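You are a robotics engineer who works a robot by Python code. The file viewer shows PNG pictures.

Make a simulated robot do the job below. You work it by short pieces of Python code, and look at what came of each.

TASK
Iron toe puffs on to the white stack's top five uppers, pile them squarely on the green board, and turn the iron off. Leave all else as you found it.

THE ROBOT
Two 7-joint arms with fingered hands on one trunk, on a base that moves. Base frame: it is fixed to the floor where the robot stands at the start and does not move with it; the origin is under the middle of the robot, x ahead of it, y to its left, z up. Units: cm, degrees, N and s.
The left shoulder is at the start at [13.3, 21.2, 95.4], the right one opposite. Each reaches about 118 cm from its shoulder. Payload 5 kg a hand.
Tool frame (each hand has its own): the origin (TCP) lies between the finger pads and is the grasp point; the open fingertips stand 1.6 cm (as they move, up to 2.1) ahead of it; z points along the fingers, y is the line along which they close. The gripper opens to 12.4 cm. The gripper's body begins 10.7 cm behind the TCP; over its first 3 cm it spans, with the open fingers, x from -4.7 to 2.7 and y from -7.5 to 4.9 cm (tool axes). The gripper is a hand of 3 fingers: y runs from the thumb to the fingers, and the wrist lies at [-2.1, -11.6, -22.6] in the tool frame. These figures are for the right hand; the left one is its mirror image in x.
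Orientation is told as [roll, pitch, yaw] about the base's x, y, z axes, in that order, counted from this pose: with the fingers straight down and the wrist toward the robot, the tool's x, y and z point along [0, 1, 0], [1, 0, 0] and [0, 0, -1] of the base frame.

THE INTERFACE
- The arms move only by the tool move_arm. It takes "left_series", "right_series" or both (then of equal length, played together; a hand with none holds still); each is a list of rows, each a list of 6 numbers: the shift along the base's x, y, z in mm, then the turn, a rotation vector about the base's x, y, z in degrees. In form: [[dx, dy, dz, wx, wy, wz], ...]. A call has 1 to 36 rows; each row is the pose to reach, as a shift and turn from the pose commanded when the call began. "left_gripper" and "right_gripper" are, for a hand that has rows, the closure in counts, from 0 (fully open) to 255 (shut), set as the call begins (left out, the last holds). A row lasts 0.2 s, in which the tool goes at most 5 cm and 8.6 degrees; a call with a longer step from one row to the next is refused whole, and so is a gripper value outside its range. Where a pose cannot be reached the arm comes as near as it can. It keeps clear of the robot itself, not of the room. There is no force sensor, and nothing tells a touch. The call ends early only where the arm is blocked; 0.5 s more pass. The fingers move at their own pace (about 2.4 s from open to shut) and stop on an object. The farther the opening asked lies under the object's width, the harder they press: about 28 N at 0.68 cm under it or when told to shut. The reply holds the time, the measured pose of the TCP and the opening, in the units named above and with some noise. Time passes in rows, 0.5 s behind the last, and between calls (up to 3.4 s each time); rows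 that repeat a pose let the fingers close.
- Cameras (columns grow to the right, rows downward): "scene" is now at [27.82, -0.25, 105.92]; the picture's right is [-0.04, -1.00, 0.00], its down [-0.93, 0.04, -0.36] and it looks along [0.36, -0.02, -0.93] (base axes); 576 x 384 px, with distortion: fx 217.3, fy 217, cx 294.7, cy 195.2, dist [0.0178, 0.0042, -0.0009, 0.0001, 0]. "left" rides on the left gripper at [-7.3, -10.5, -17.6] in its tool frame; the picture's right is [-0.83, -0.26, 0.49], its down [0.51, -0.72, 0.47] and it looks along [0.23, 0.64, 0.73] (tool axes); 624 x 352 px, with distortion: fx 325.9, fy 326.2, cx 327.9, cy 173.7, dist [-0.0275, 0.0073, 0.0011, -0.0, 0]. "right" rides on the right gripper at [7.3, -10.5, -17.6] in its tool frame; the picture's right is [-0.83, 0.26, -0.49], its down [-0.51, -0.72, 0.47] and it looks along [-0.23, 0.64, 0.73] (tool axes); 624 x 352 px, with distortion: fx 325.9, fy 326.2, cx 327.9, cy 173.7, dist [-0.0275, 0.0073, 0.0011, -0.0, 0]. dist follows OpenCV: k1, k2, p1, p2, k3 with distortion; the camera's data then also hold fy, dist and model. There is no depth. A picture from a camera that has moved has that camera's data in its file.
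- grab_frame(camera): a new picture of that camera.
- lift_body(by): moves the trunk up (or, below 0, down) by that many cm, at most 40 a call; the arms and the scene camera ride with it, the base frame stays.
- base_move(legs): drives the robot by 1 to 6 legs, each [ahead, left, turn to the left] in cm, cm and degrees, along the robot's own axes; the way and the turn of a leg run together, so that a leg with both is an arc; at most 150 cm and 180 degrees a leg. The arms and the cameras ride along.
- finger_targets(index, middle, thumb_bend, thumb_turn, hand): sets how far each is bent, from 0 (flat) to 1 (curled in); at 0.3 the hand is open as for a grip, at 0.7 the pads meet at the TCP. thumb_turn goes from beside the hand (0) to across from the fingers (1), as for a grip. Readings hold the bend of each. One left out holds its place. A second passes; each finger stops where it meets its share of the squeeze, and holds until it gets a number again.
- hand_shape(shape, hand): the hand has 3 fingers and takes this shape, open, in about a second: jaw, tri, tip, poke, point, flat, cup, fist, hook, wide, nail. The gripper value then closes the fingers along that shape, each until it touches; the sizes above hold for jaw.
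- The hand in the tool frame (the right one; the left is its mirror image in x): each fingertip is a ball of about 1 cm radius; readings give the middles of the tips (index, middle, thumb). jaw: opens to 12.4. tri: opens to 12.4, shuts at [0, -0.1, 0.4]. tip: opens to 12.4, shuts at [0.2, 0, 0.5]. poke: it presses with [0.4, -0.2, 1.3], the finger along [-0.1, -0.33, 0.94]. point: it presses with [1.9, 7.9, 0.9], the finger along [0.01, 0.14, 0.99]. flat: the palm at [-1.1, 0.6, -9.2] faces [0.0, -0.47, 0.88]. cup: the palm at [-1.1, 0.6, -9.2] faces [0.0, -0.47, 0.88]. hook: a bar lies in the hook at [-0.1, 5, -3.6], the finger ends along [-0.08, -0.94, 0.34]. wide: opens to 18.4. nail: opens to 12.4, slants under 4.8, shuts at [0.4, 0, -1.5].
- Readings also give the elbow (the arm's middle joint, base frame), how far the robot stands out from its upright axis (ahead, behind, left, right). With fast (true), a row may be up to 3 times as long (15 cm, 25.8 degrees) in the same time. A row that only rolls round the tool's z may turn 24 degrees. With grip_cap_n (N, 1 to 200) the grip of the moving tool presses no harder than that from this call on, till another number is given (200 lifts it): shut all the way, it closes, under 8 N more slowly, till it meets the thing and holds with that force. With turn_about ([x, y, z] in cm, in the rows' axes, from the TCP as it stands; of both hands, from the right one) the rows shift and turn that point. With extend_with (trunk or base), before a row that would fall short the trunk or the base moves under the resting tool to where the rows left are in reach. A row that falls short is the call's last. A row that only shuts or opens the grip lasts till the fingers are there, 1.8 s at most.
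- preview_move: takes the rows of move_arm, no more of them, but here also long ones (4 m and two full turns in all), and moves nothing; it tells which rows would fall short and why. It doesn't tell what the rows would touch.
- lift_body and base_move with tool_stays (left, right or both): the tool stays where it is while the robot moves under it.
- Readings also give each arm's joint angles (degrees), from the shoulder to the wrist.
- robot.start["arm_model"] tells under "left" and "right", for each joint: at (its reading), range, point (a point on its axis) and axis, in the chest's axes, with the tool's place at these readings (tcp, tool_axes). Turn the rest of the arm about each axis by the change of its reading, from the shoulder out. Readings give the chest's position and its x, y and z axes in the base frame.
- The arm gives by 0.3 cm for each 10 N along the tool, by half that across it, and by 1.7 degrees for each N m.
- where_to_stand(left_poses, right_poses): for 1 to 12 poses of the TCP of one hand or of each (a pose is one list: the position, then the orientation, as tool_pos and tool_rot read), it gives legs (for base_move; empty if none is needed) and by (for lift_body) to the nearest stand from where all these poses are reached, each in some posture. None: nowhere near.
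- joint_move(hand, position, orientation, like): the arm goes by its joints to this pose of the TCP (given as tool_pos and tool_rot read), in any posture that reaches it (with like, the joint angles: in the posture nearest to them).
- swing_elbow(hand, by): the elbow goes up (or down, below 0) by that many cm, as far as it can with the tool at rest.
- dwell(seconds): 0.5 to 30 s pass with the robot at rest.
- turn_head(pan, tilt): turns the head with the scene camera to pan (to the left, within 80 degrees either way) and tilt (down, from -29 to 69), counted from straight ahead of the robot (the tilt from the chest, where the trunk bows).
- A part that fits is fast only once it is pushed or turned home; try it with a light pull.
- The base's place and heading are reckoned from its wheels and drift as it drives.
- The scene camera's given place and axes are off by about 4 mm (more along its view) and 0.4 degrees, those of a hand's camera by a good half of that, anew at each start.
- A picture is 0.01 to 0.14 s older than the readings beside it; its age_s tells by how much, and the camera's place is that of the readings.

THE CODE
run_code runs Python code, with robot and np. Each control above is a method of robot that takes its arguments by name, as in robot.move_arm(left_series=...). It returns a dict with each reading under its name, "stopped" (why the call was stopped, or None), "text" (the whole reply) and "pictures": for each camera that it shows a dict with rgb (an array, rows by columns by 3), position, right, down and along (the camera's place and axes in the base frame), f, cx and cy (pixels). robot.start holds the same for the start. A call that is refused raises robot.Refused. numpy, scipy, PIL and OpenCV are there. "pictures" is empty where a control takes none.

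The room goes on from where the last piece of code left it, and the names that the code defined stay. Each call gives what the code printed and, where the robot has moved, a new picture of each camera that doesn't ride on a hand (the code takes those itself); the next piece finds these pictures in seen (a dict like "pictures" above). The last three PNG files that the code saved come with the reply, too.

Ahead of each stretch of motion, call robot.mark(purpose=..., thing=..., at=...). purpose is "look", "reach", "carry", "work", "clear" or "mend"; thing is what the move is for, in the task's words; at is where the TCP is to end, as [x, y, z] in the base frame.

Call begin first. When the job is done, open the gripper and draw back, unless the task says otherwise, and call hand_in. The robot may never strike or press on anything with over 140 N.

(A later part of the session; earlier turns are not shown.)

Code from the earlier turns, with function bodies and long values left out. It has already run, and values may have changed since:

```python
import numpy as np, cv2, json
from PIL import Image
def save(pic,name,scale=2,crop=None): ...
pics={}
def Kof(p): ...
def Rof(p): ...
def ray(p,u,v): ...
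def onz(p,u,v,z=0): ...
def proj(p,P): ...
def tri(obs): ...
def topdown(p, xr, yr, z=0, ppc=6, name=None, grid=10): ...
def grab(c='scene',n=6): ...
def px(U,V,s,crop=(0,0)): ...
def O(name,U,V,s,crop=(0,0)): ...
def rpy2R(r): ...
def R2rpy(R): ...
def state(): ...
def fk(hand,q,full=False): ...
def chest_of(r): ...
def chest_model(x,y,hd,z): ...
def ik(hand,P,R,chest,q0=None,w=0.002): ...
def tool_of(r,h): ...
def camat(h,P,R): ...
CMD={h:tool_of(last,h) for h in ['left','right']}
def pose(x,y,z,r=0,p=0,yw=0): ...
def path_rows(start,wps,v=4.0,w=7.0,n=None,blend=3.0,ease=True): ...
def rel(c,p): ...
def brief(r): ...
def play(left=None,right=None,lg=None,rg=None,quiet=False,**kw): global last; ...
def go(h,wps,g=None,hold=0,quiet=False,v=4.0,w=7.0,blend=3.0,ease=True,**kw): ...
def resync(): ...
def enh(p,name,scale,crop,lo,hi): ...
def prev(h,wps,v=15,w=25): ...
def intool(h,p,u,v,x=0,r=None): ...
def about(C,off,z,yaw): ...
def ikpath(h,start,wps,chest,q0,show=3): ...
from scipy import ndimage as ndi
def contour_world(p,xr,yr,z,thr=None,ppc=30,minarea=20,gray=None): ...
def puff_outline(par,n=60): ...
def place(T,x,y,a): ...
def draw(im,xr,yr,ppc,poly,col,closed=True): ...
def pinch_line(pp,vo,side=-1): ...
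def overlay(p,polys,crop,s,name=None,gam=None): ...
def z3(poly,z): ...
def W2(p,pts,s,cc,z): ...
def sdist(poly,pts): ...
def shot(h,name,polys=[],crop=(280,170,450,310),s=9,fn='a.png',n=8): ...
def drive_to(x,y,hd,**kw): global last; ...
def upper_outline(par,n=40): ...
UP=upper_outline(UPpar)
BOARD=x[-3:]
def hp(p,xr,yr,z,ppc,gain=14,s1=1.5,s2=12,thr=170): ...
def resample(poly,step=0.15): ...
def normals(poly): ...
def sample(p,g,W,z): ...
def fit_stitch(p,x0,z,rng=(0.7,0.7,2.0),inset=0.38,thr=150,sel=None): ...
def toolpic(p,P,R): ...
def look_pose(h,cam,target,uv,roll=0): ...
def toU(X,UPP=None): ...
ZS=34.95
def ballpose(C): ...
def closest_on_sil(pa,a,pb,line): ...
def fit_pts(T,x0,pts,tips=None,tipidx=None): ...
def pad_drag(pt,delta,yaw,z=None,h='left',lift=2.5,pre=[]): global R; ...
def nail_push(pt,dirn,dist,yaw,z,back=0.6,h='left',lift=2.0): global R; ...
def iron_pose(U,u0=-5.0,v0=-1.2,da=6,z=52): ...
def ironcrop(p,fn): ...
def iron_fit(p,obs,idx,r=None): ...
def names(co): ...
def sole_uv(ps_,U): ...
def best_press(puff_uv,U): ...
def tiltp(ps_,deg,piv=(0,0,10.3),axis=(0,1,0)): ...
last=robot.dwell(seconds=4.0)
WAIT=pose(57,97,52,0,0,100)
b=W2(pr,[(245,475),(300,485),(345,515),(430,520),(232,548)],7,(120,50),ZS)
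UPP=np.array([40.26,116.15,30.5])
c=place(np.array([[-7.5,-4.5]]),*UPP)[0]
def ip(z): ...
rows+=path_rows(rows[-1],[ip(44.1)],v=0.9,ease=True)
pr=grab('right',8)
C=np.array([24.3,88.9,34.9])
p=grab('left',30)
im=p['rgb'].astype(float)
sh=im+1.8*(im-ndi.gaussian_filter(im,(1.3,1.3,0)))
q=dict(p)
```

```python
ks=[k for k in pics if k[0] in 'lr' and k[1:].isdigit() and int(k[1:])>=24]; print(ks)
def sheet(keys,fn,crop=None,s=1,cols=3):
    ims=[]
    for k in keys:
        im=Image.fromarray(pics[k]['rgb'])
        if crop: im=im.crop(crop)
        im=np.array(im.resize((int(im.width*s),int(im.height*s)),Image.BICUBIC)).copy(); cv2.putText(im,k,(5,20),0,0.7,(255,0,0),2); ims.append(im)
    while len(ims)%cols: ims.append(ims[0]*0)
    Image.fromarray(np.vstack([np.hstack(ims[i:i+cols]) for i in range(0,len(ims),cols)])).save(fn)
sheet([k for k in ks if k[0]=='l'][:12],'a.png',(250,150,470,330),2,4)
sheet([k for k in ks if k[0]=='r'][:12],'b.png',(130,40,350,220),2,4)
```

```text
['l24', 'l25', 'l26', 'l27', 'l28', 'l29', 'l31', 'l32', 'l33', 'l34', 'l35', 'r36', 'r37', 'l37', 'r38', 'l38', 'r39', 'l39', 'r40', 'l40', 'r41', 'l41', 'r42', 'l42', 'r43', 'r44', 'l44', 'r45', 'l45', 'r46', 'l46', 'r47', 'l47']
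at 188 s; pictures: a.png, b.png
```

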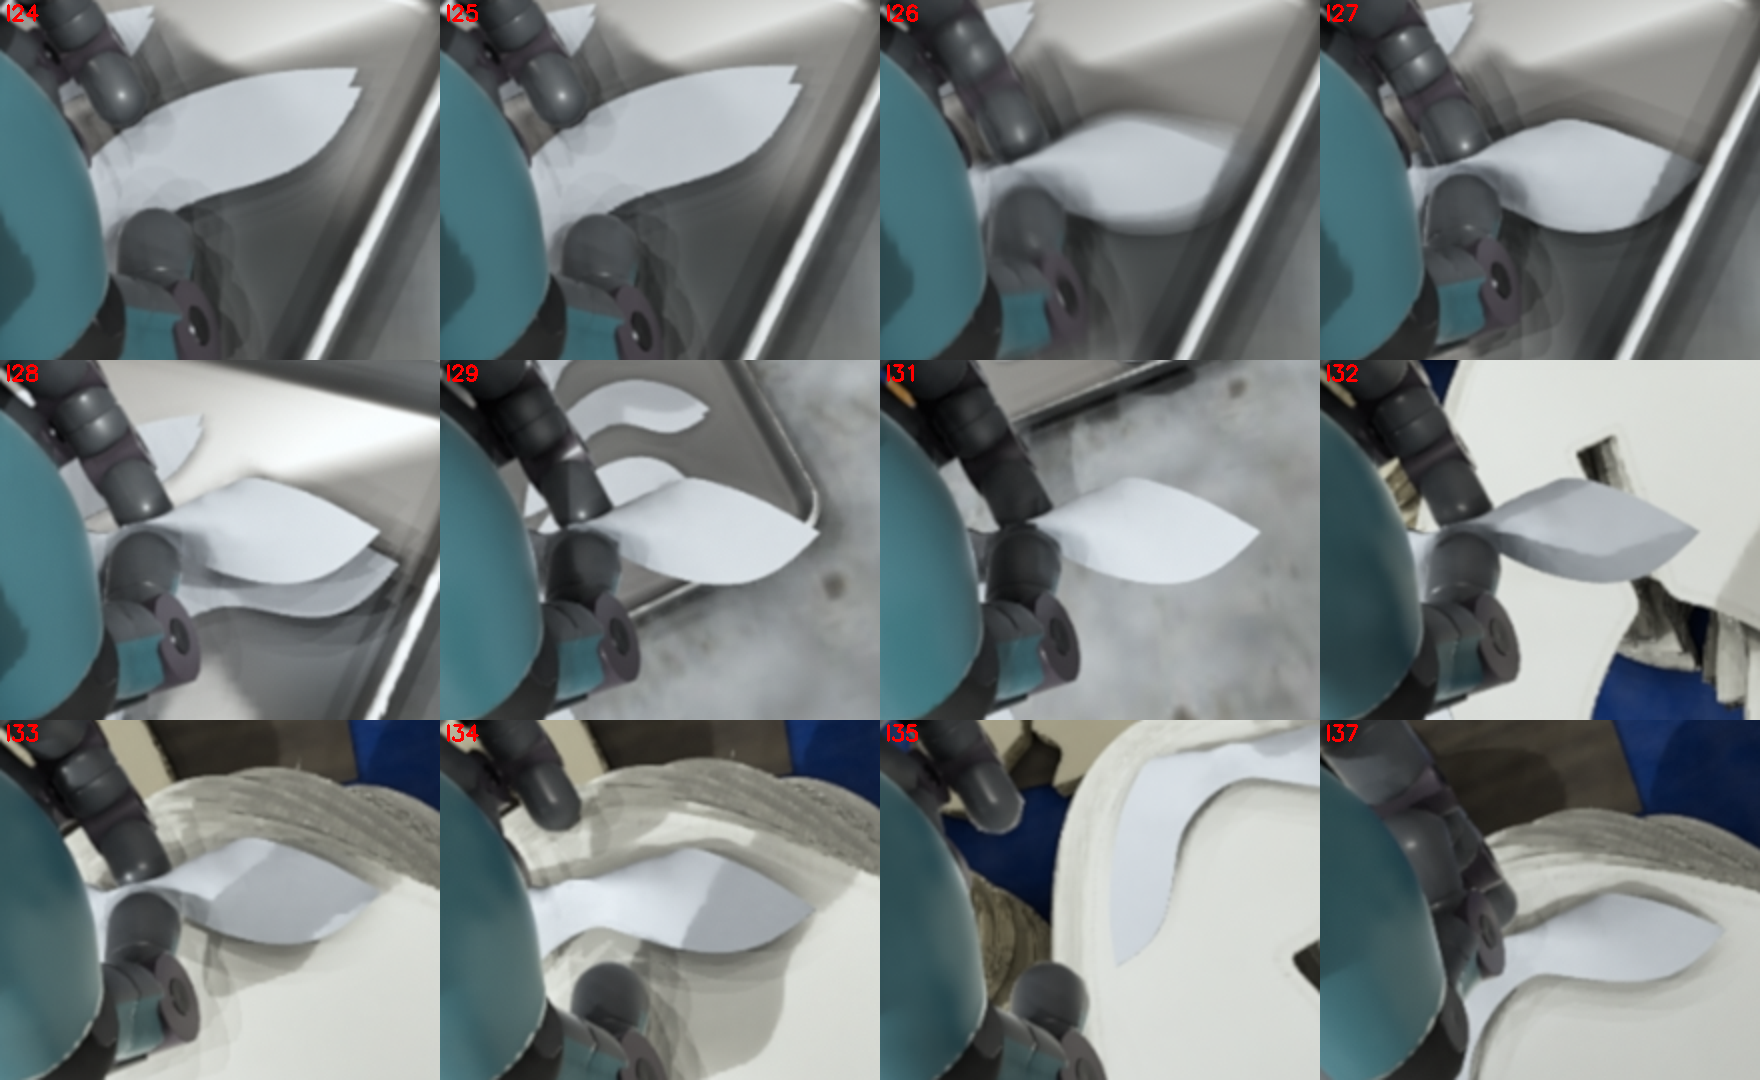

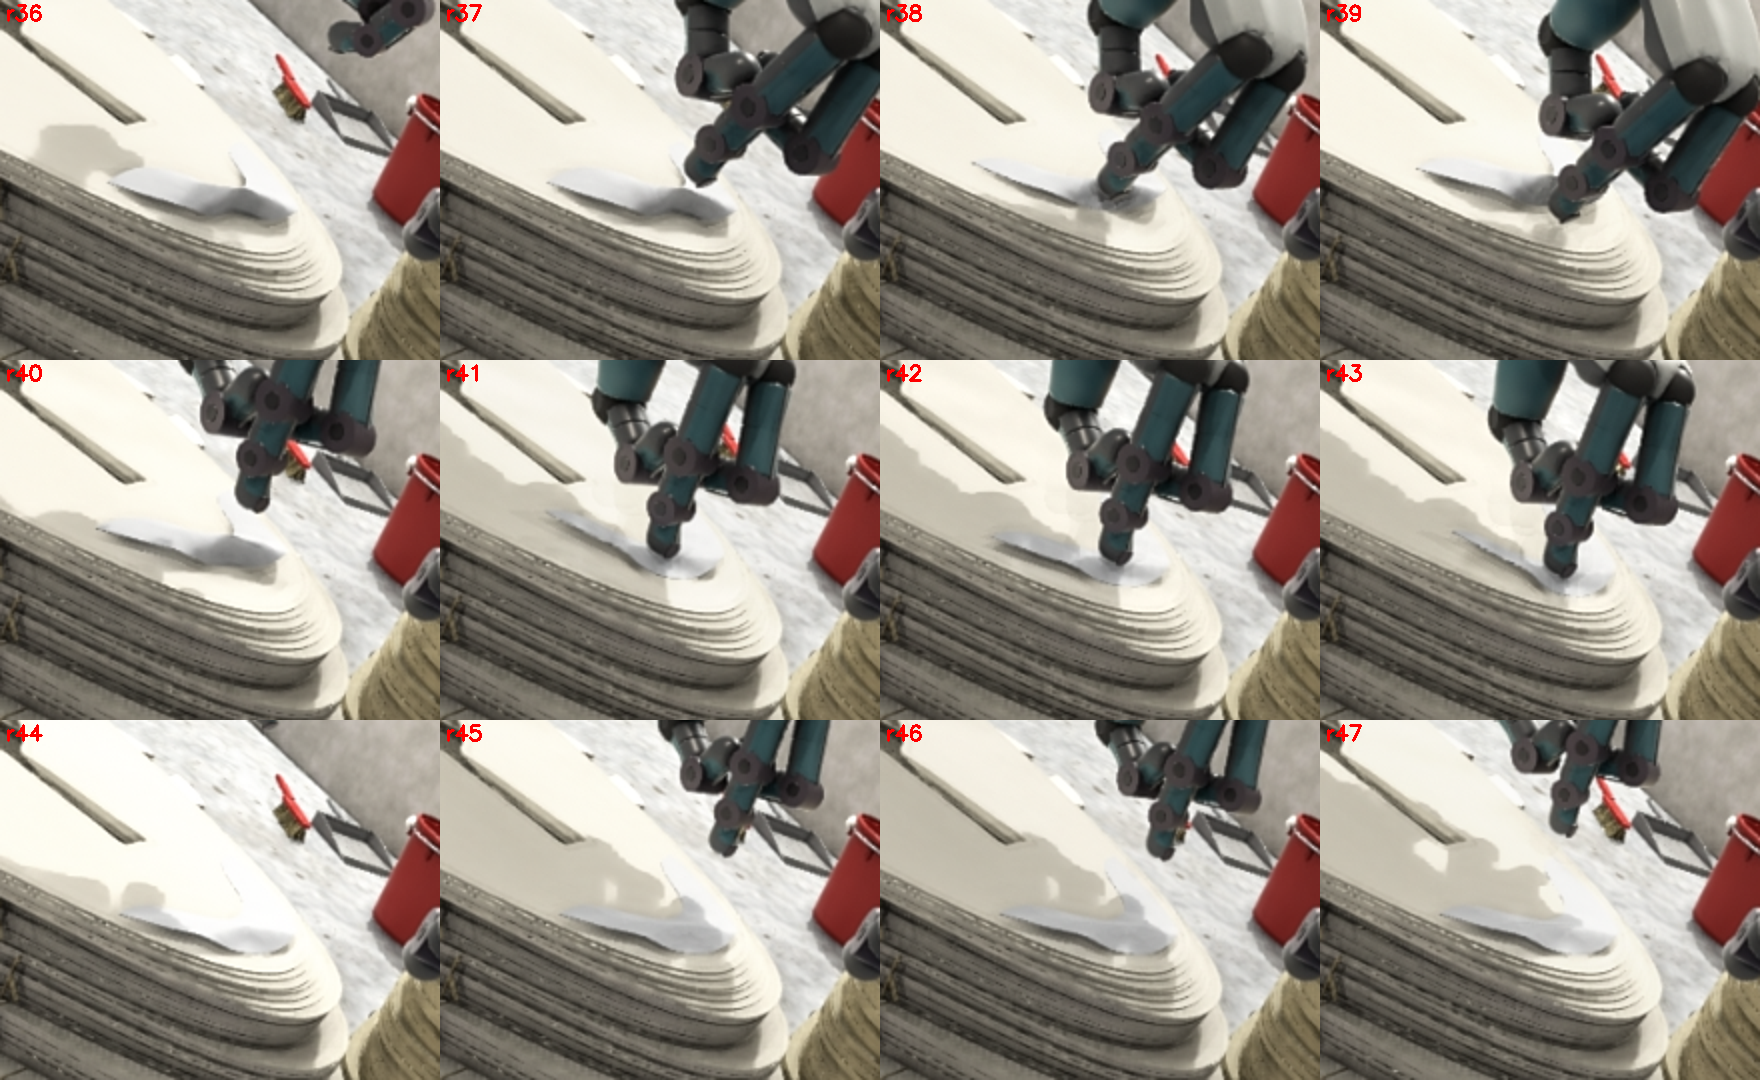

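```python
ch=chest_of(last); q0=last['left_joint angles']
def Wuv(u,v,U): return place(np.array([[u,v]],float),*U)[0]
def side_pose(U,u,v,z,daz=85,tilt=30):
    c=Wuv(u,v,U); return pose(c[0],c[1],z,0,90-tilt,U[2]+daz-180)
for daz,tilt in [(85,30),(80,35)]:
    print('=====',daz,tilt)
    pre=side_pose(UPP,-32,-17,38,daz,tilt); g1=side_pose(UPP,-20,-11,39,daz,tilt)
    wps=[pose(16,82,42,0,-15,5),pose(19,81,42,0,25,-35),pre,g1,side_pose(UPP,-20,-8,58,daz,tilt),side_pose(BOARD,-20,-2,40,daz,tilt),side_pose(BOARD,-20,-5,18,daz,tilt),side_pose(BOARD,-20,-11,3,daz,tilt)]
    q=ikpath('left',CMD['left'],wps,ch,q0,show=4)
    print(prev('left',wps))
```

```text
===== 85 30
0 [16. 84. 38.] [  2. -42.  24.] [  45.   33.  -29.  123. -111.   30.  138.] err 0.0 0.0 dq 11 el [-36.  44.  42.]
4 [16. 82. 42.] [  1. -16.   6.] [  66.   34.  -37.  126. -115.   65.  153.] err 0.0 0.0 dq 8 el [-35.  58.  45.]
8 [18. 81. 42.] [  4.   6. -16.] [  83.   27.  -51.  121. -116.   88.  148.] err 0.0 0.0 dq 5 el [-29.  70.  49.]
12 [19. 81. 42.] [  1.  29. -38.] [  96.   18.  -67.  116. -120.  105.  140.] err 0.0 0.0 dq 4 el [-21.  77.  53.]
16 [21. 84. 39.] [  2.  53. -57.] [ 103.   13.  -85.  113. -136.  109.  128.] err 0.0 0.0 dq 5 el [-16.  81.  56.]
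20 [28. 96. 40.] [  0.  60. -64.] [ 111.    4.  -87.   94. -138.  103.  115.] err 0.0 0.0 dq 5 el [-8. 83. 61.]
24 [26. 99. 57.] [ -0.  60. -65.] [ 122.    7.  -78.   99. -126.  112.  112.] err 0.0 0.0 dq 3 el [-10.  87.  70.]
28 [  7. 102.  54.] [  0.  60. -71.] [ 118.   31.  -78.  115. -127.  103.  100.] err 0.0 0.0 dq 6 el [-30.  83.  69.]
32 [-12. 105.  49.] [  0.  60. -77.] [ 114.   55.  -78.  119. -128.   87.   81.] err 0.0 0.0 dq 6 el [-46.  72.  72.]
36 [-31. 108.  45.] [  0.  60. -82.] [ 110.   72.  -78.  111. -122.   66.   57.] err 0.0 0.0 dq 7 el [-55.  60.  75.]
40 [-50. 111.  41.] [  0.  60. -88.] [ 107.   78.  -79.   90. -106.   50.   23.] err 0.0 0.0 dq 10 el [-57.  56.  77.]
44 [-56. 110.  26.] [ -0.  60. -90.] [ 98.  72. -82.  74. -98.  35.  10.] err 0.0 0.0 dq 4 el [-55.  59.  72.]
48 [-56. 104.   8.] [ -0.  60. -90.] [ 84.  59. -83.  56. -89.  20.  -1.] err 0.0 0.0 dq 5 el [-49.  61.  61.]
49 [-55. 102.   3.] [ -0.  60. -90.] [ 80.  55. -79.  50. -83.  18. -10.] err 0.0 0.0 dq 8 el [-47.  60.  58.]
17 rows: every row is in reach
===== 80 35
0 [16. 84. 38.] [  2. -42.  24.] [  45.   33.  -29.  123. -111.   30.  138.] err 0.0 0.0 dq 11 el [-36.  44.  42.]
4 [16. 82. 42.] [  1. -16.   6.] [  66.   34.  -37.  126. -115.   65.  153.] err 0.0 0.0 dq 8 el [-35.  58.  45.]
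8 [18. 81. 42.] [  4.   6. -16.] [  83.   27.  -51.  121. -116.   88.  148.] err 0.0 0.0 dq 5 el [-29.  70.  49.]
12 [19. 81. 42.] [  1.  28. -38.] [  96.   19.  -67.  116. -120.  104.  139.] err 0.0 0.0 dq 4 el [-21.  77.  53.]
16 [21. 84. 39.] [  2.  49. -61.] [ 103.   15.  -83.  114. -133.  106.  123.] err 0.0 0.0 dq 4 el [-17.  80.  56.]
20 [28. 96. 40.] [  0.  55. -69.] [ 110.    6.  -84.   95. -134.  101.  109.] err 0.0 0.0 dq 5 el [-10.  83.  61.]
24 [26. 99. 57.] [ -0.  55. -70.] [ 120.    8.  -74.  100. -124.  111.  106.] err 0.0 0.0 dq 2 el [-11.  87.  69.]
28 [  7. 102.  54.] [ -0.  55. -76.] [ 116.   32.  -73.  114. -123.  103.   93.] err 0.0 0.0 dq 6 el [-31.  82.  68.]
32 [-12. 105.  49.] [  0.  55. -82.] [ 111.   55.  -72.  117. -122.   88.   72.] err 0.0 0.0 dq 6 el [-47.  71.  70.]
36 [-31. 108.  45.] [  0.  55. -87.] [ 106.   71.  -71.  108. -116.   70.   46.] err 0.0 0.0 dq 7 el [-54.  61.  74.]
40 [-50. 111.  41.] [  0.  55. -93.] [ 103.   77.  -71.   87. -101.   57.   13.] err 0.0 0.0 dq 9 el [-56.  57.  76.]
44 [-56. 110.  26.] [  0.  55. -95.] [ 94.  70. -74.  71. -95.  43.  -1.] err 0.0 0.0 dq 4 el [-54.  59.  70.]
48 [-56. 104.   8.] [  0.  55. -95.] [ 82.  58. -74.  53. -88.  30. -13.] err 0.0 0.0 dq 5 el [-49.  60.  60.]
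49 [-55. 102.   3.] [  0.  55. -95.] [ 78.  54. -72.  47. -84.  27. -19.] err 0.0 0.0 dq 6 el [-47.  60.  57.]
17 rows: every row is in reach
at 188 s; pictures: scene
```

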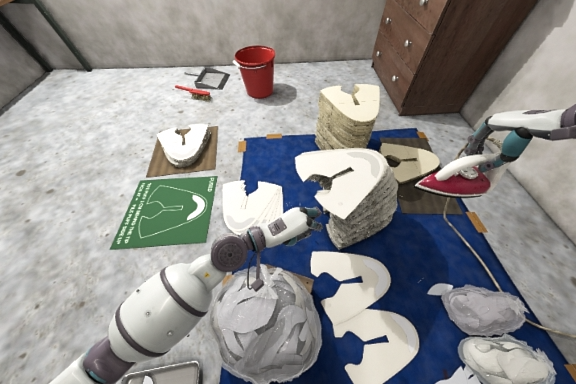

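```python
print(np.round([toU(np.array([24.3,88.9])) ],2), Wuv(-27.3,-15.4,UPP))
MID=np.array([1.6,3.1,0.5])   # middle tip at ~4 cm opening (left hand)
def ball_pose(U,u,v,z,daz=85,tilt=30,b=None):
    P_,R_=side_pose(U,u,v,z,daz,tilt); return P_-R_@(MID if b is None else b),R_
nH=np.array([-0.86,-0.51]); E0=np.array([-27.95,-14.35])
pre=ball_pose(UPP,*(E0+nH*2.6),33.8)
print(pre[0],R2rpy(pre[1]))
WAIT2=pose(56,98,51,0,0,135)
print(prev('right',[WAIT2]), proj(camat('right',*WAIT2),[[24.3,88.9,35],[40,116,35]]))
robot.mark(purpose='reach',thing='top upper',at=[float(v) for v in np.round(pre[0],1)])
last=robot.hand_shape(shape='jaw',hand='left')
ll=path_rows(CMD['left'],[pose(15,81,41,0,-15,5),pose(18,80,40,0,25,-35),(pre[0]+[-1,-3,0.5],pre[1]),pre],v=3,w=8,blend=2)
rr=path_rows(CMD['right'],[WAIT2],v=2,w=3)
play(left=ll,right=rr,lg=172)
print(last['left_fingertips'])
pL=grab('left',10); pics['u1']=pL; save(pL,'a_left.png',2)
pr=grab('right',10); pics['ru1']=pr; save(pr,'a_right.png',2)
```

```text
[[-27.58 -15.38]] [24.55 89.03]
[20.28 87.64 36.73] [  0.   60.  -64.5]
2 rows: every row is in reach [[ 84.97  50.49]
 [325.02 143.56]]
left [20.32, 87.73, 36.57] [-0.3, 59.8, -64.7] w 4.05 q [115.0, 12.4, -100.3, 109.7, -133.3, 99.0, 130.3] cmd-err [ 0.04  0.09 -0.16]
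right [55.99, 97.95, 51.11] [-0.2, 0.0, 134.9] w 1.92 q [-27.3, 106.3, 60.2, 99.6, 113.6, -41.8, -37.1] cmd-err [-0.01 -0.05  0.11]
t 193.8 base [8.23, 22.49, 85.6] chest [9.38, 37.53, 84.48] stopped None
[[-0.82, 3.02, 0.5], [1.43, 3.01, 0.38], [-0.05, -3.08, 0.48]]
at 194 s; pictures: scene, a_left.png, a_right.png
```

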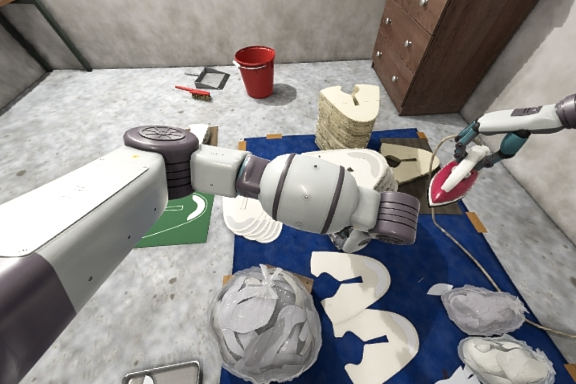

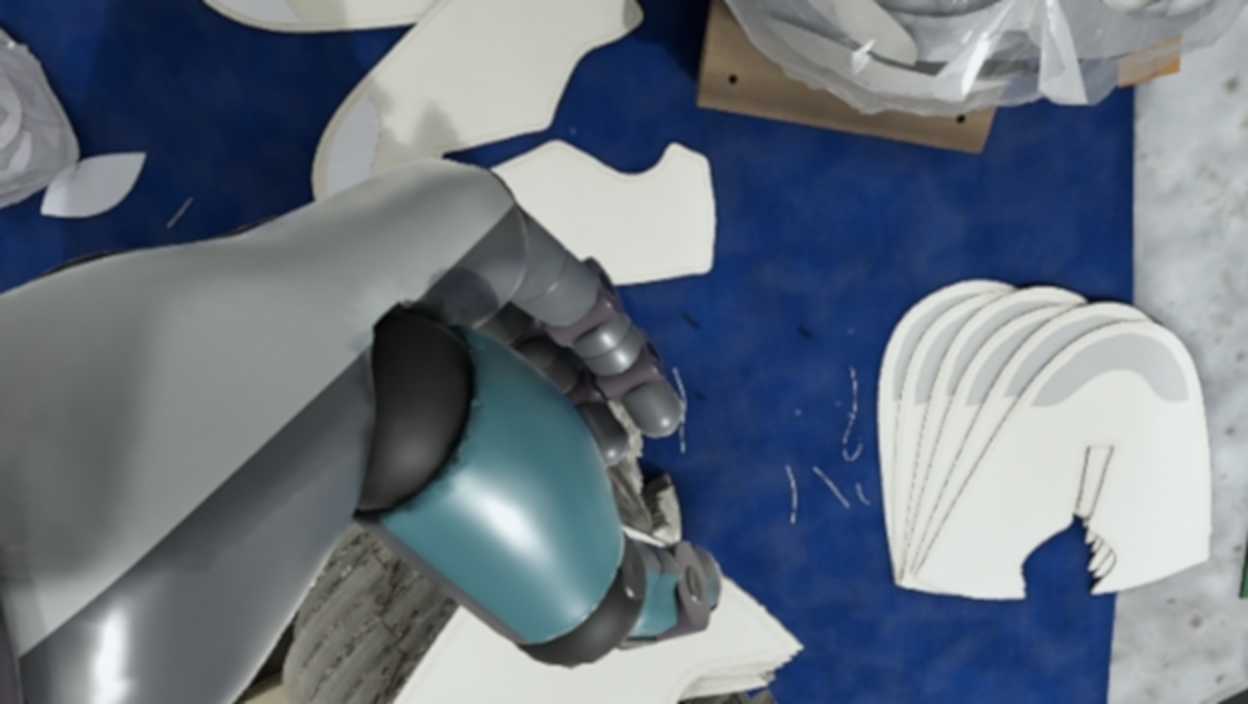

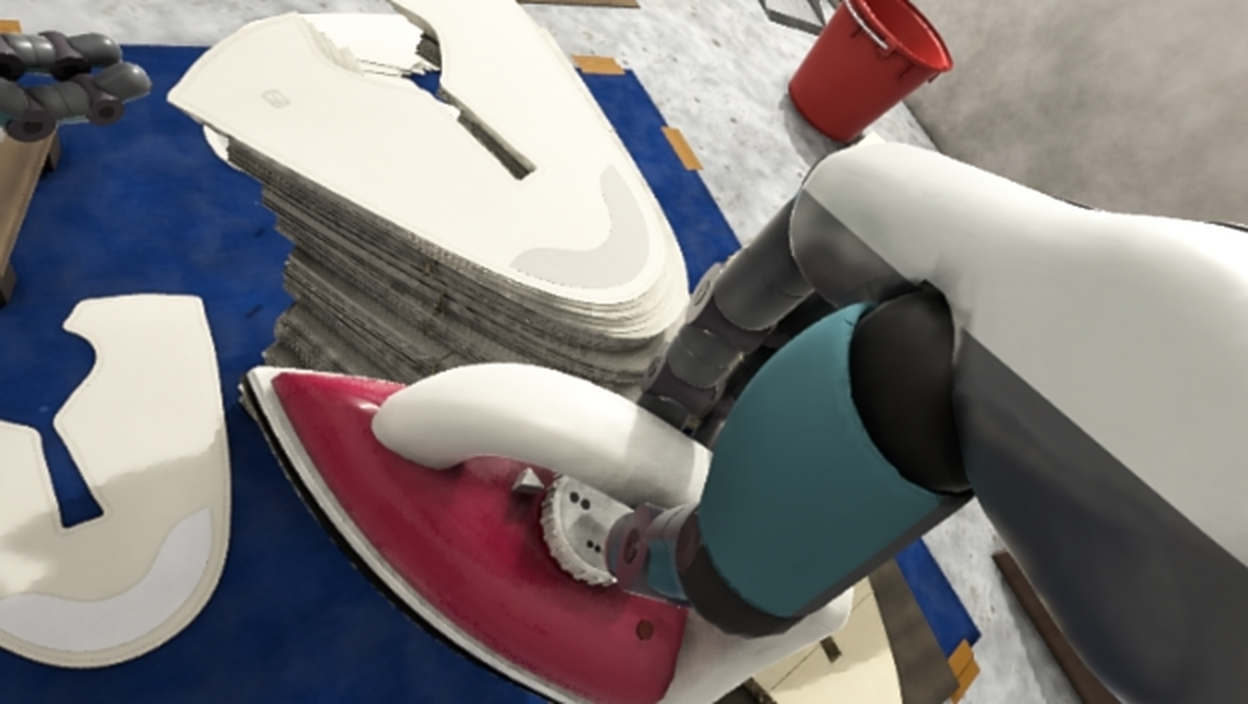

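```python
def tipsW(h='left',r=None):
    r=r or last; P_,R_=tool_of(r,h); return np.array(r[h+'_fingertips'])@R_.T+P_
def circ(p,C,r=1.0):
    d=np.array(C)-p['position']; d/=np.linalg.norm(d); a=np.cross(d,[0,0,1.]); a/=np.linalg.norm(a); b_=np.cross(d,a); t=np.linspace(0,2*np.pi,30)[:,None]
    return C+r*(np.cos(t)*a+np.sin(t)*b_)
T=tipsW(); print(np.round(T,2),[np.round(toU(t),2) for t in T])
pr=pics['ru1']; pL=pics['u1']
U1,sc,md=fit_stitch(pr,UPP,ZS-0.05); print(U1,sc,md)
overlay(pr,[(circ(pr,t),(255,0,0)) for t in T[:2]]+[(z3(place(UP,*UPP),ZS-0.05),(0,200,0))],(20,0,200,100),7.5,'a.png')
overlay(pL,[(circ(pL,t),(255,0,0)) for t in T]+[(z3(place(UP,*UPP),ZS-0.05),(0,200,0))],(260,185,420,352),6.5,'b.png')
enh(pr,'c.png',18,(70,30,140,90),20,250)
```

```text
[[20.04 86.39 33.71]
 [22.11 87.27 33.77]
 [19.43 89.48 38.99]] [array([-32.52, -15.38,  33.71]), array([-30.29, -15.67,  33.77]), array([-31.48, -12.41,  38.99])]
[ 40.05 115.99  30.35] -1588.0044421142522 -348.6949314813593
at 194 s; pictures: a.png, b.png, c.png
```

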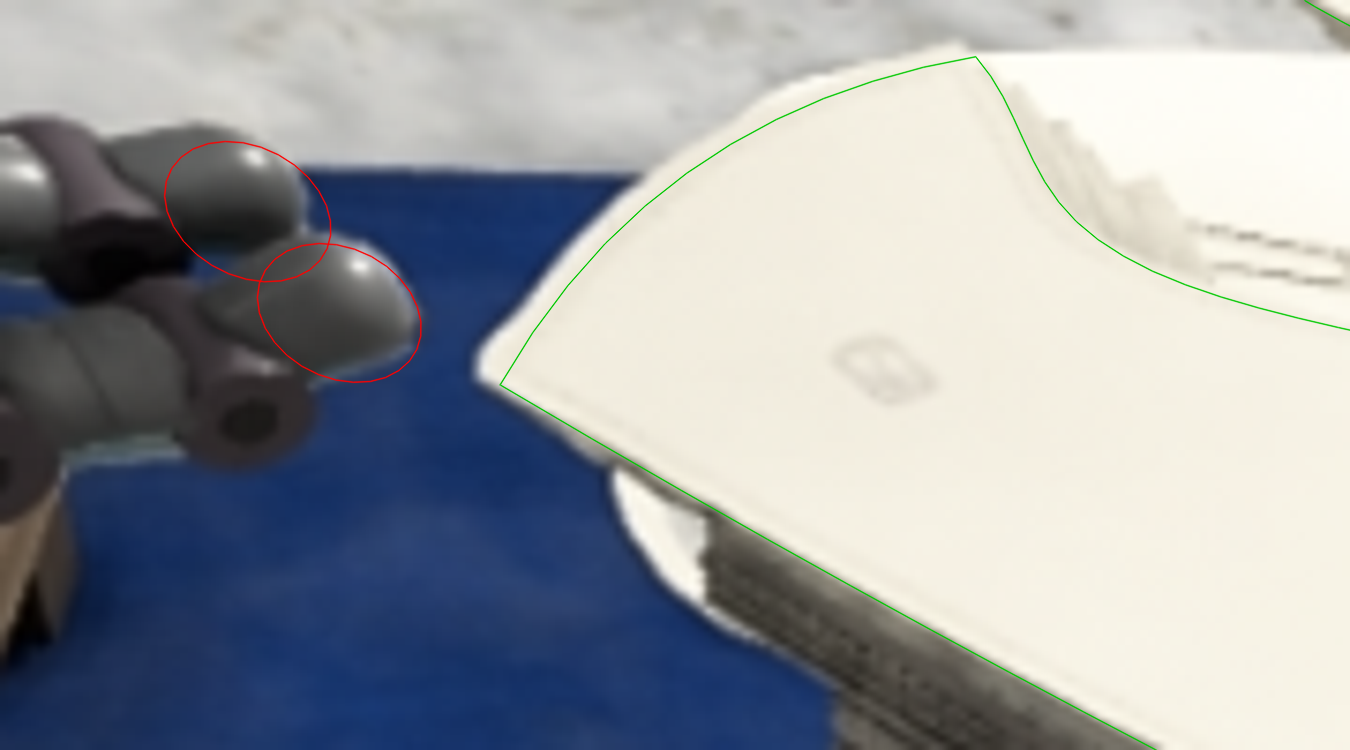

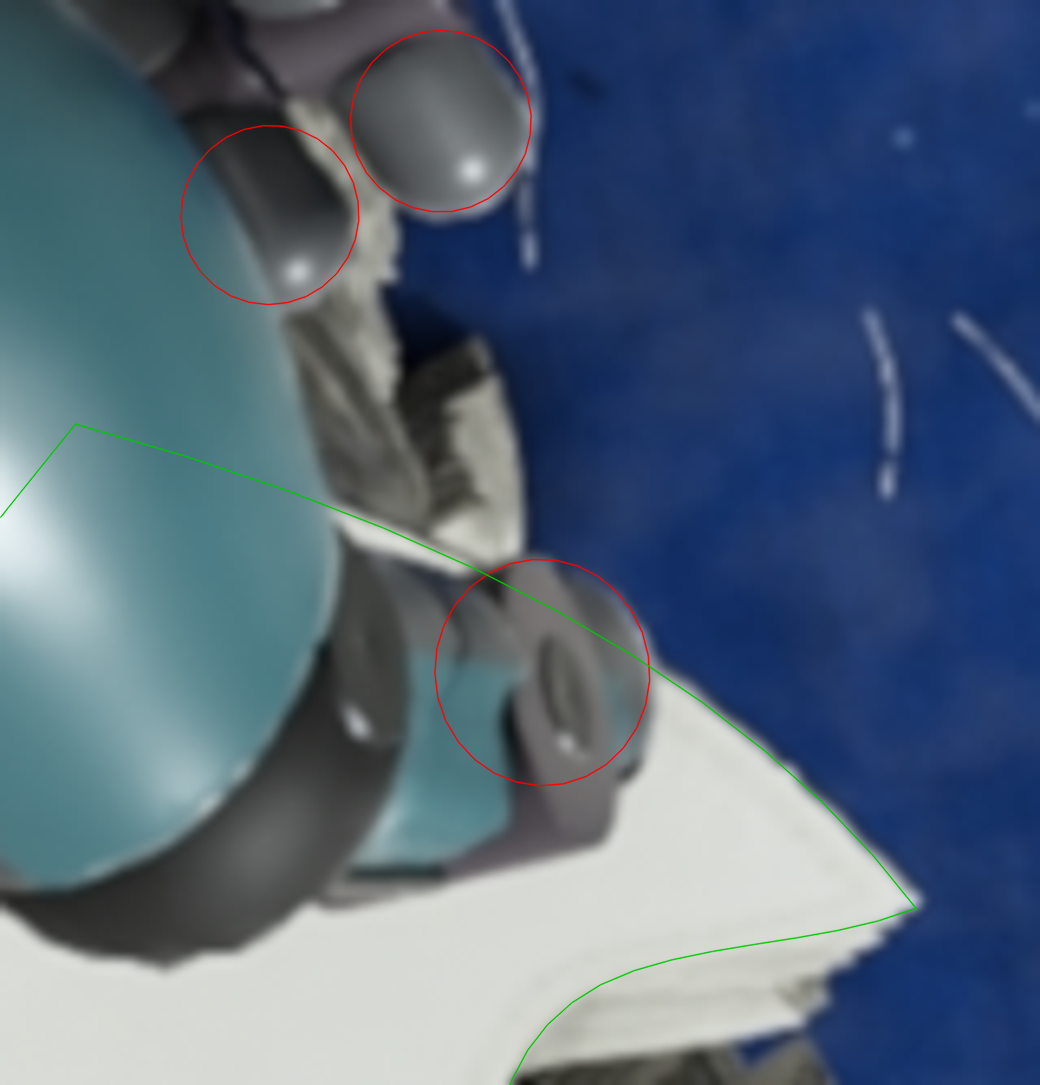

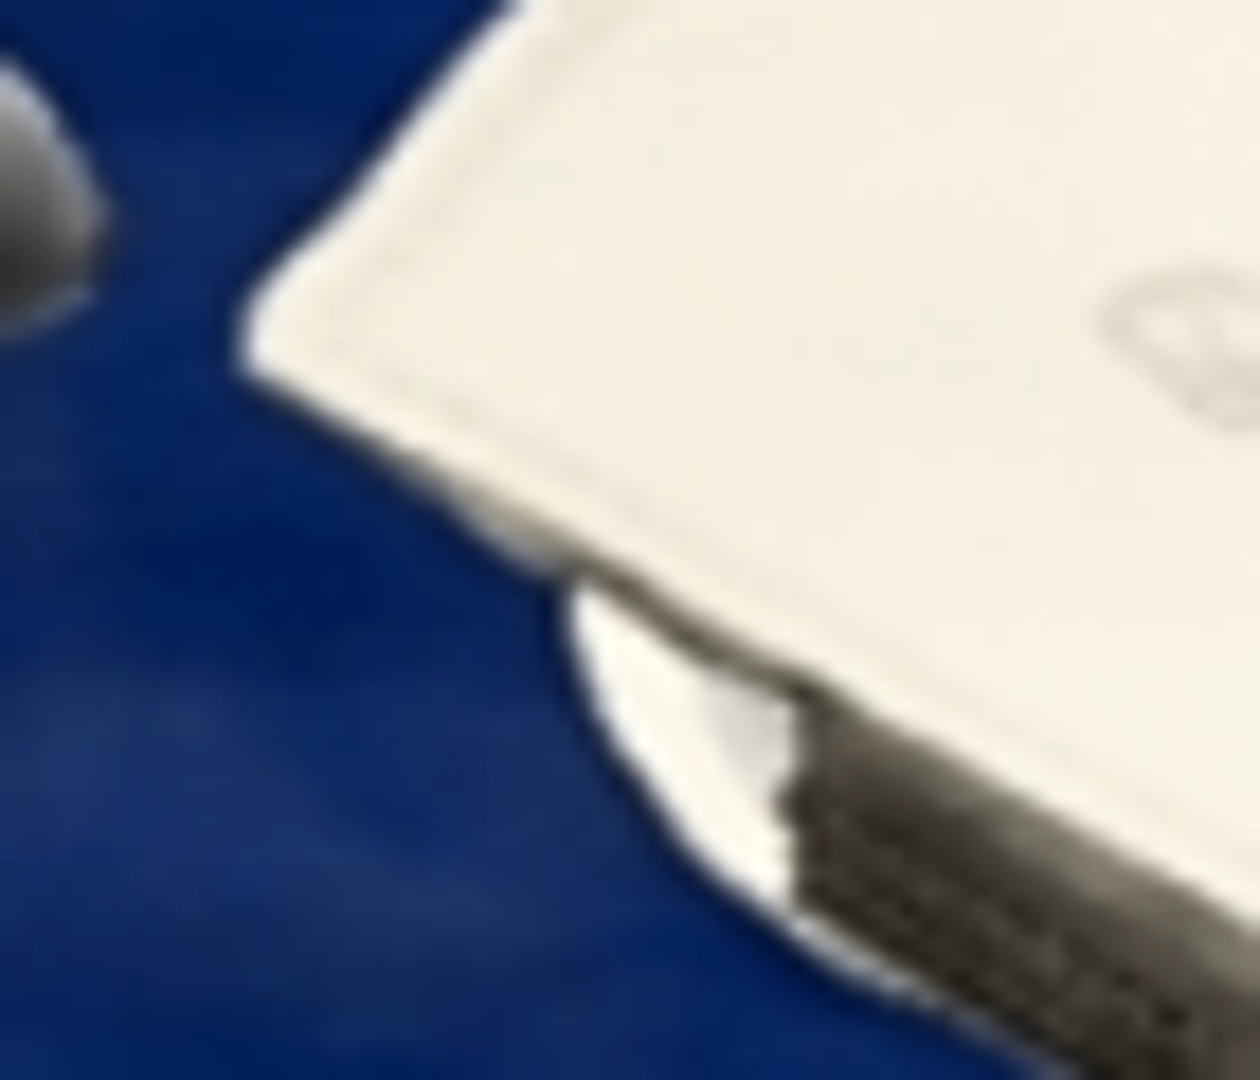

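```python
MID=np.array([1.45,3.02,0.42])
def bp(d,z,s=0,U=None): 
    U=UPP if U is None else U
    return ball_pose(U,*(E0+nH*d+np.array([-0.51,0.86])*s),z)
robot.mark(purpose='reach',thing='top upper',at=[float(v) for v in np.round(bp(0.3,36.1)[0],1)])
rows=path_rows(CMD['left'],[bp(0.62,33.7)],v=1.0)+path_rows(bp(0.62,33.7),[bp(0.62,35.0),bp(0.3,36.1)],v=0.6,blend=0.3)
play(left=rows)
def look2(tag,cl=(260,185,420,352),cr=(30,0,210,110),polys=True):
    T=tipsW(); print([np.round(toU(t),2) for t in T])
    pL=grab('left',8); pics['u'+tag]=pL; pr=grab('right',8); pics['ru'+tag]=pr
    pp=[(z3(place(UP,*UPP),ZS-0.05),(0,200,0))] if polys else []
    overlay(pr,pp,cr,1300/(cr[2]-cr[0]),'a.png',gam=1.5); overlay(pL,pp,cl,1000/(cl[2]-cl[0]),'b.png',gam=1.5)
look2('2')
```

```text
left [21.52, 89.79, 38.84] [-0.3, 59.7, -64.7] w 4.05 q [116.3, 11.5, -97.9, 107.6, -131.4, 99.5, 127.8] cmd-err [ 0.01  0.04 -0.09]
right [56.0, 97.94, 51.1] [-0.2, 0.0, 134.9] w 1.92 q [-27.4, 106.3, 60.2, 99.6, 113.7, -41.8, -37.1] cmd-err [ 0.   -0.06  0.1 ]
t 196.1 base [8.23, 22.49, 85.6] chest [9.38, 37.53, 84.48] stopped None
[array([-30.44, -14.22,  35.98]), array([-28.21, -14.51,  36.05]), array([-29.4 , -11.24,  41.26])]
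at 196 s; pictures: scene, a.png, b.png
```

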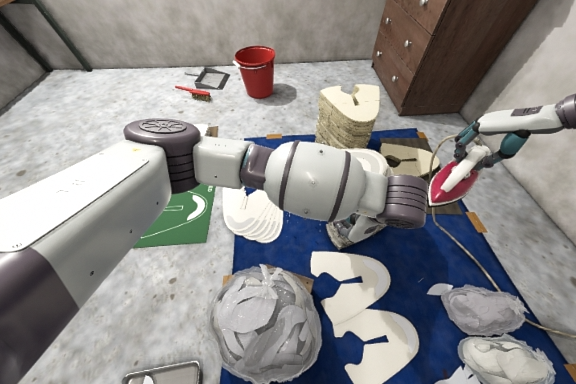

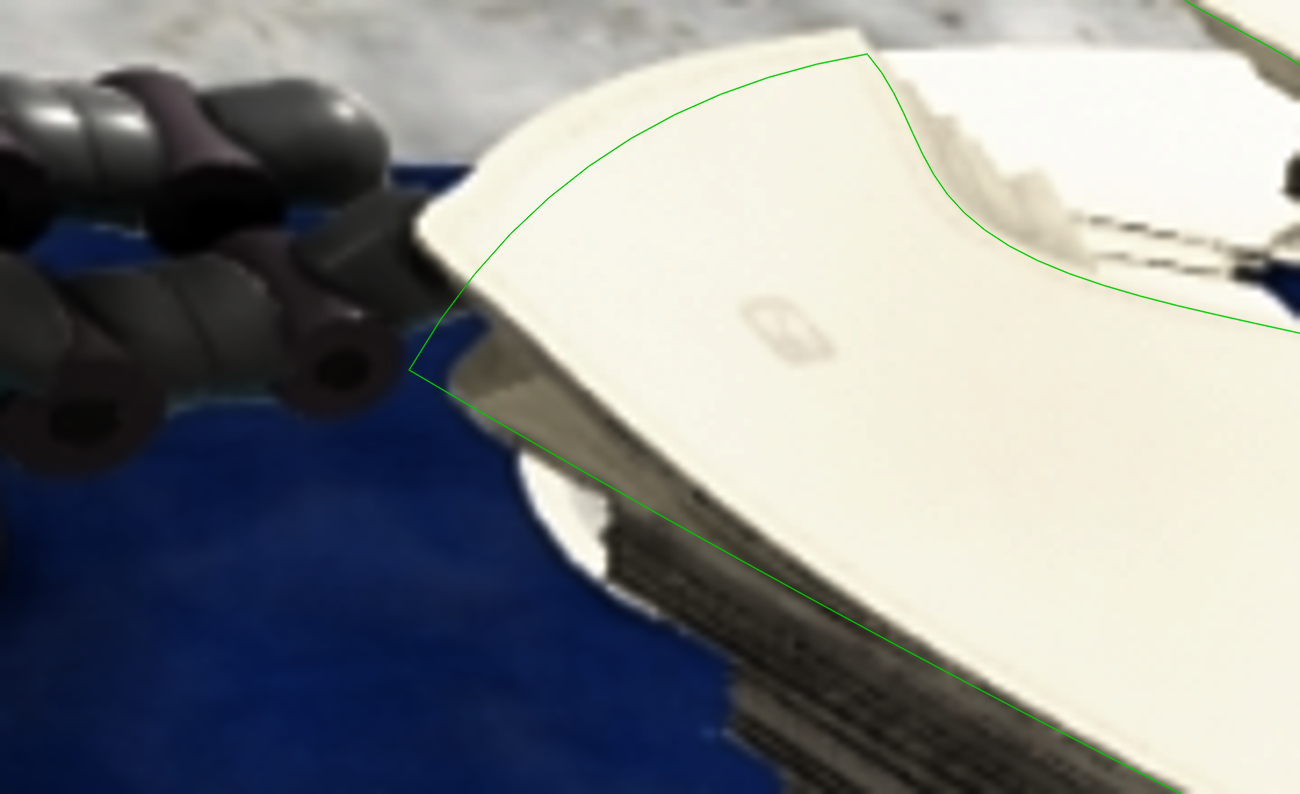

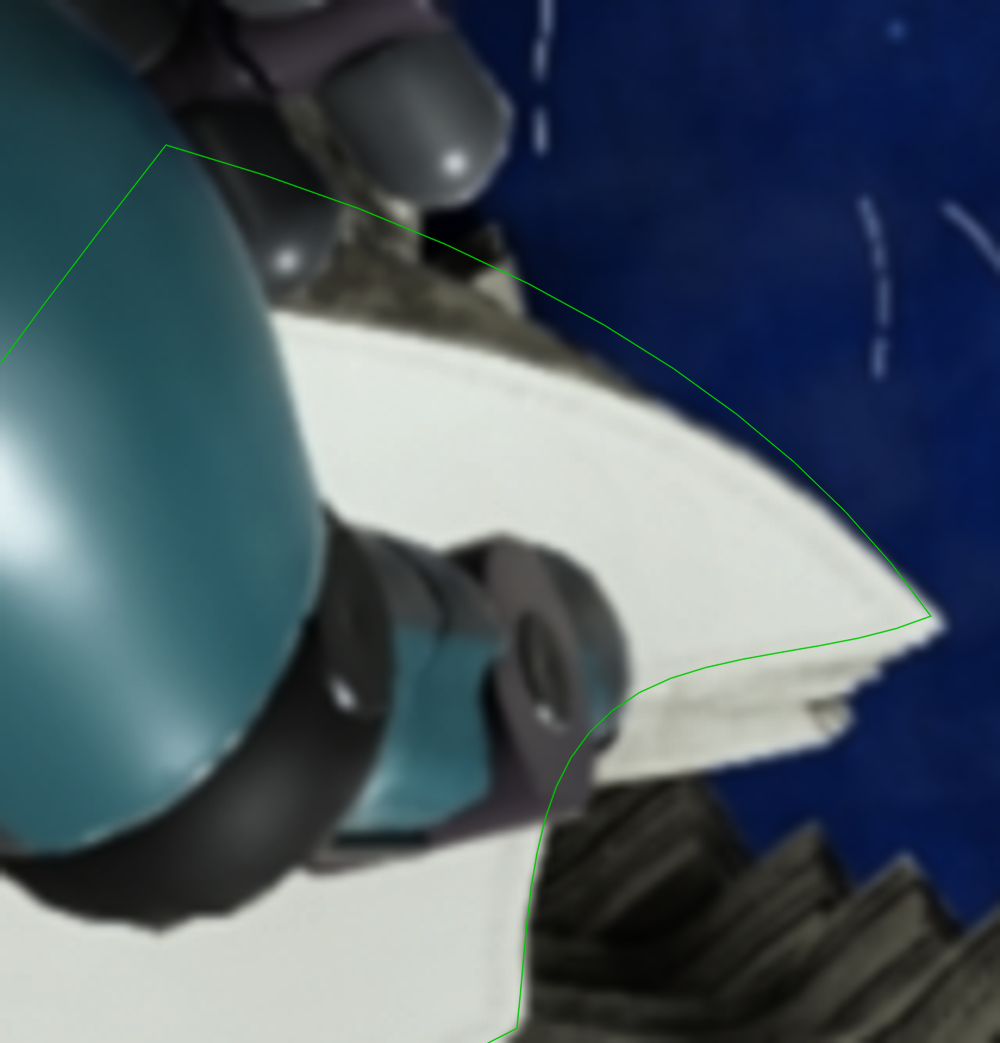

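```python
pr=pics['ru2']; pL=pics['u2']
enh(pr,'a.png',14,(75,20,170,95),10,170)
enh(pL,'b.png',14,(290,195,375,260),10,200)
print('top corner',toU(onz(pics['ru1'],83.3,49.6,34.85)))
for z in (34.65,34.45): print(z,toU(onz(pr,*px(448,385,1300/180,(30,0)),z)),[np.round(toU(onz(pL,*px(U,V,6.25,(260,185)),z)),2) for U,V in [(520,318),(580,355),(625,388)]])
print([np.round(toU(onz(pics['u1'],*px(U,V,6.5,(260,185)),34.85)),2) for U,V in [(340,508),(420,540),(690,685),(920,900)]])
print([np.round(toU(onz(pics['u1'],*px(U,V,6.5,(260,185)),z)),2) for U,V,z in [(922,902,34.85),(880,938,34.65),(855,960,34.45),(835,975,34.25),(828,1003,34.05),(808,1022,33.85)]])
```

```text
top corner [-27.63 -15.51  34.85]
34.65 [-27.05 -14.99  34.65] [array([-29.11, -10.64,  34.65]), array([-29.37,  -9.72,  34.65]), array([-29.53,  -8.95,  34.65])]
34.45 [-27.21 -14.87  34.45] [array([-29.03, -10.53,  34.45]), array([-29.3 ,  -9.6 ,  34.45]), array([-29.45,  -8.83,  34.45])]
[array([-28.91, -12.68,  34.85]), array([-29.34, -11.77,  34.85]), array([-30.53,  -8.16,  34.85]), array([-30.76,  -3.63,  34.85])]
[array([-30.76,  -3.59,  34.85]), array([-29.9 ,  -3.2 ,  34.65]), array([-29.33,  -2.87,  34.45]), array([-28.87,  -2.6 ,  34.25]), array([-28.4 ,  -2.03,  34.05]), array([-27.87,  -1.69,  33.85])]
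at 196 s; pictures: a.png, b.png
```

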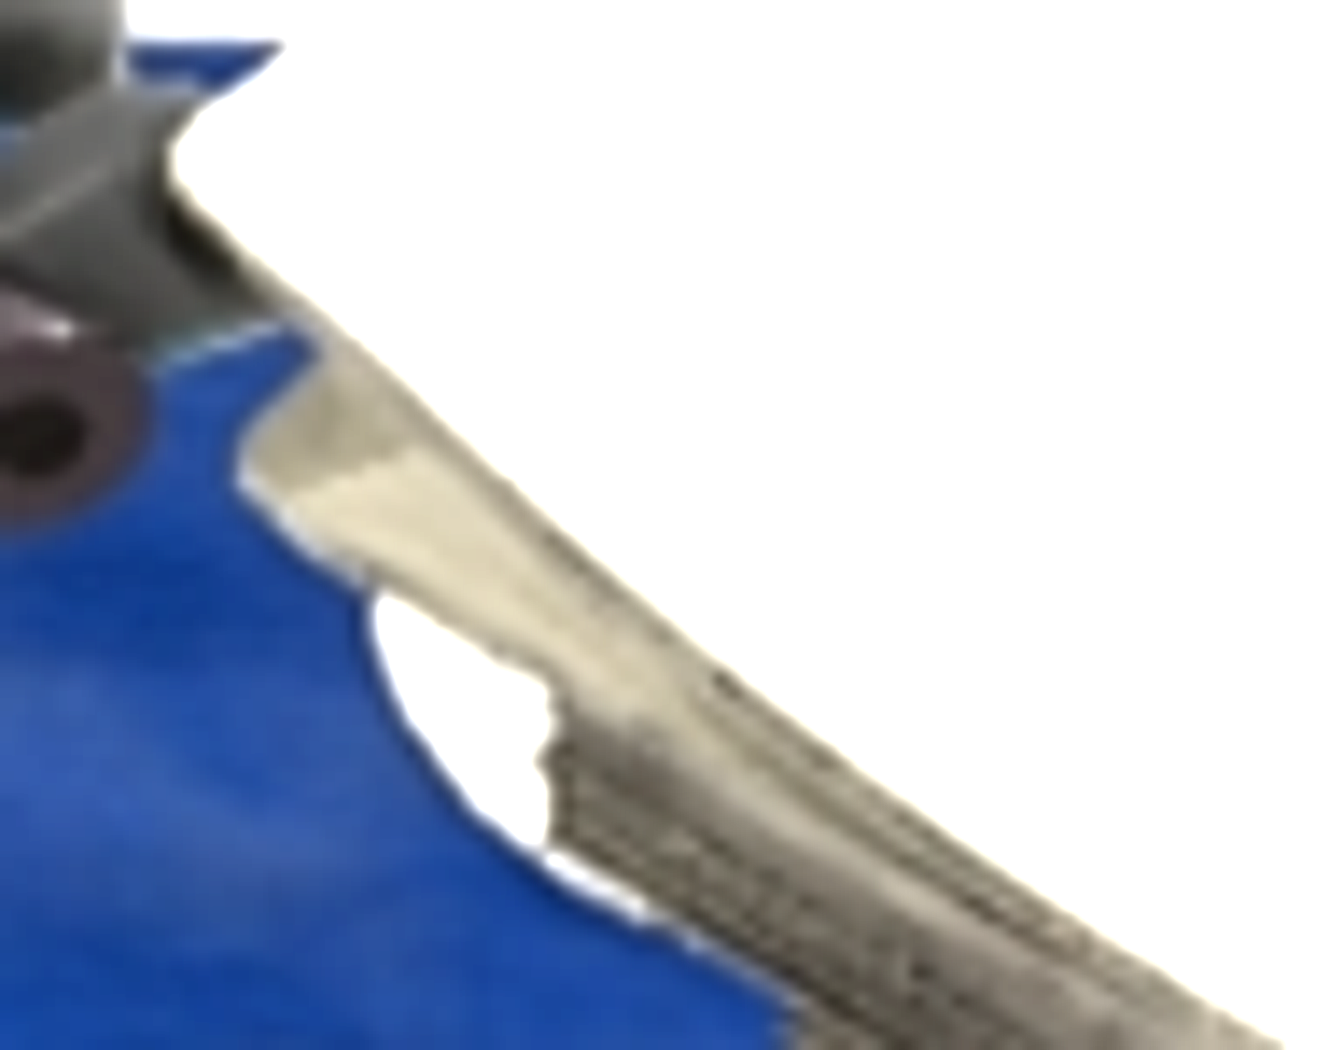

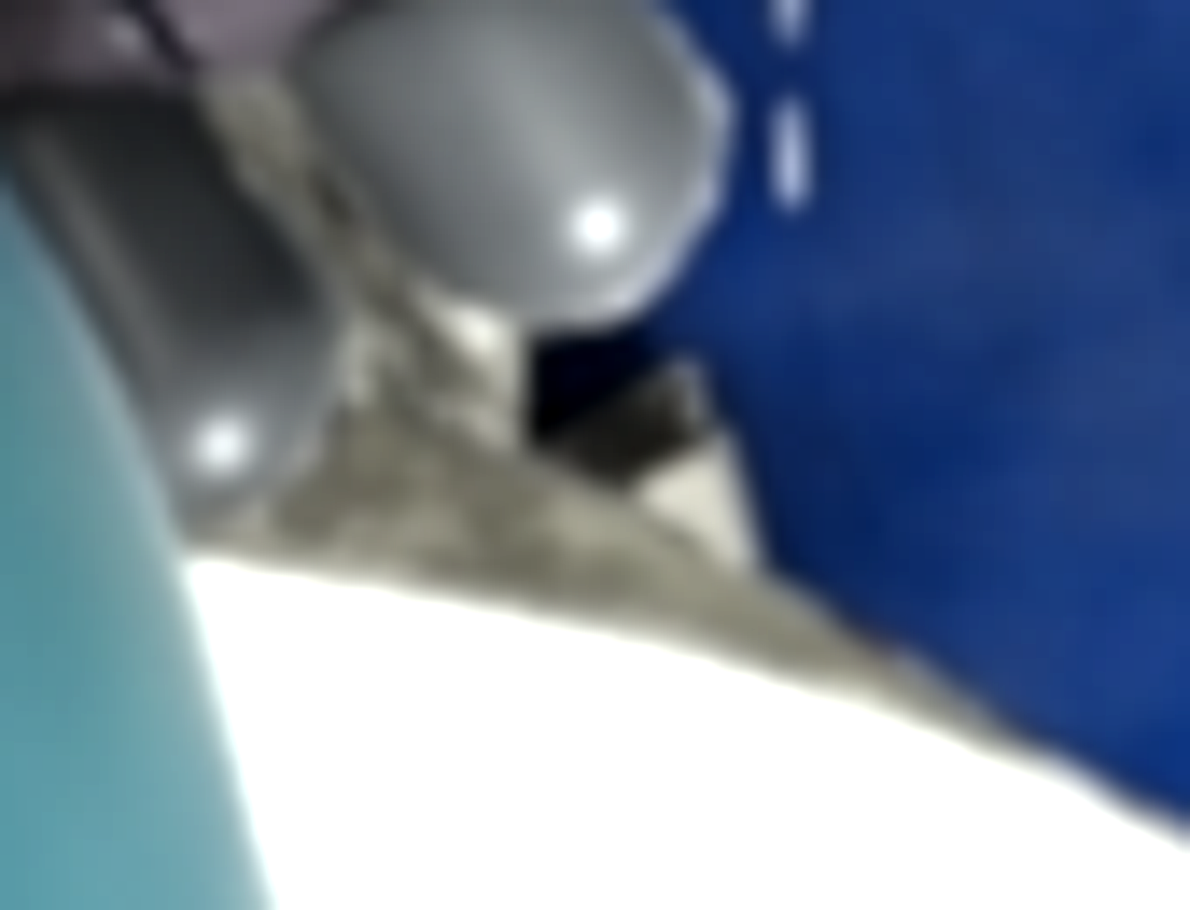

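```python
wps=[ball_pose(UPP,-26,-13.8,36.25,86),ball_pose(UPP,-22,-12.2,36.15,89),ball_pose(UPP,-16,-9.8,36.1,94),ball_pose(UPP,-12.0,-8.3,36.1,97)]
ll=path_rows(CMD['left'],wps,v=1.6,w=3,blend=1.0)
WAIT2=pose(66,99,51,0,0,135)
rr=path_rows(CMD['right'],[WAIT2],v=1.6)
print(robot.preview_move(left_series=[rel(CMD['left'],p) for p in ll])['text'][:200])
robot.mark(purpose='reach',thing='top upper',at=[float(v) for v in np.round(ll[-1][0],1)])
play(left=ll,right=rr)
look2('3',cl=(200,100,624,352),cr=(80,20,380,200))
```

```text
every row is in reach
left fingertips at the last pose, as now bent (base frame): [[32.3, 101.7, 35.9], [34.2, 103.0, 36.0], [31.1, 104.5, 41.3]]
left [32.22, 102.94, 38.78] [0.0, 59.8, -52.2] w 3.99 q [118.0, -4.7, -93.1, 71.8, -127.9, 94.4, 120.8] cmd-err [-0.06  0.01 -0.15]
right [65.95, 99.03, 50.96] [-0.2, 0.0, 134.9] w 1.92 q [-29.2, 105.4, 61.7, 87.3, 124.3, -48.0, -53.3] cmd-err [-0.05  0.03 -0.04]
t 199.2 base [8.23, 22.49, 85.6] chest [9.38, 37.5, 84.51] stopped None
[array([-14.31,  -8.48,  35.92]), array([-12.13,  -8.14,  36.02]), array([-13.93,  -5.36,  41.2 ])]
at 199 s; pictures: scene, a.png, b.png
```

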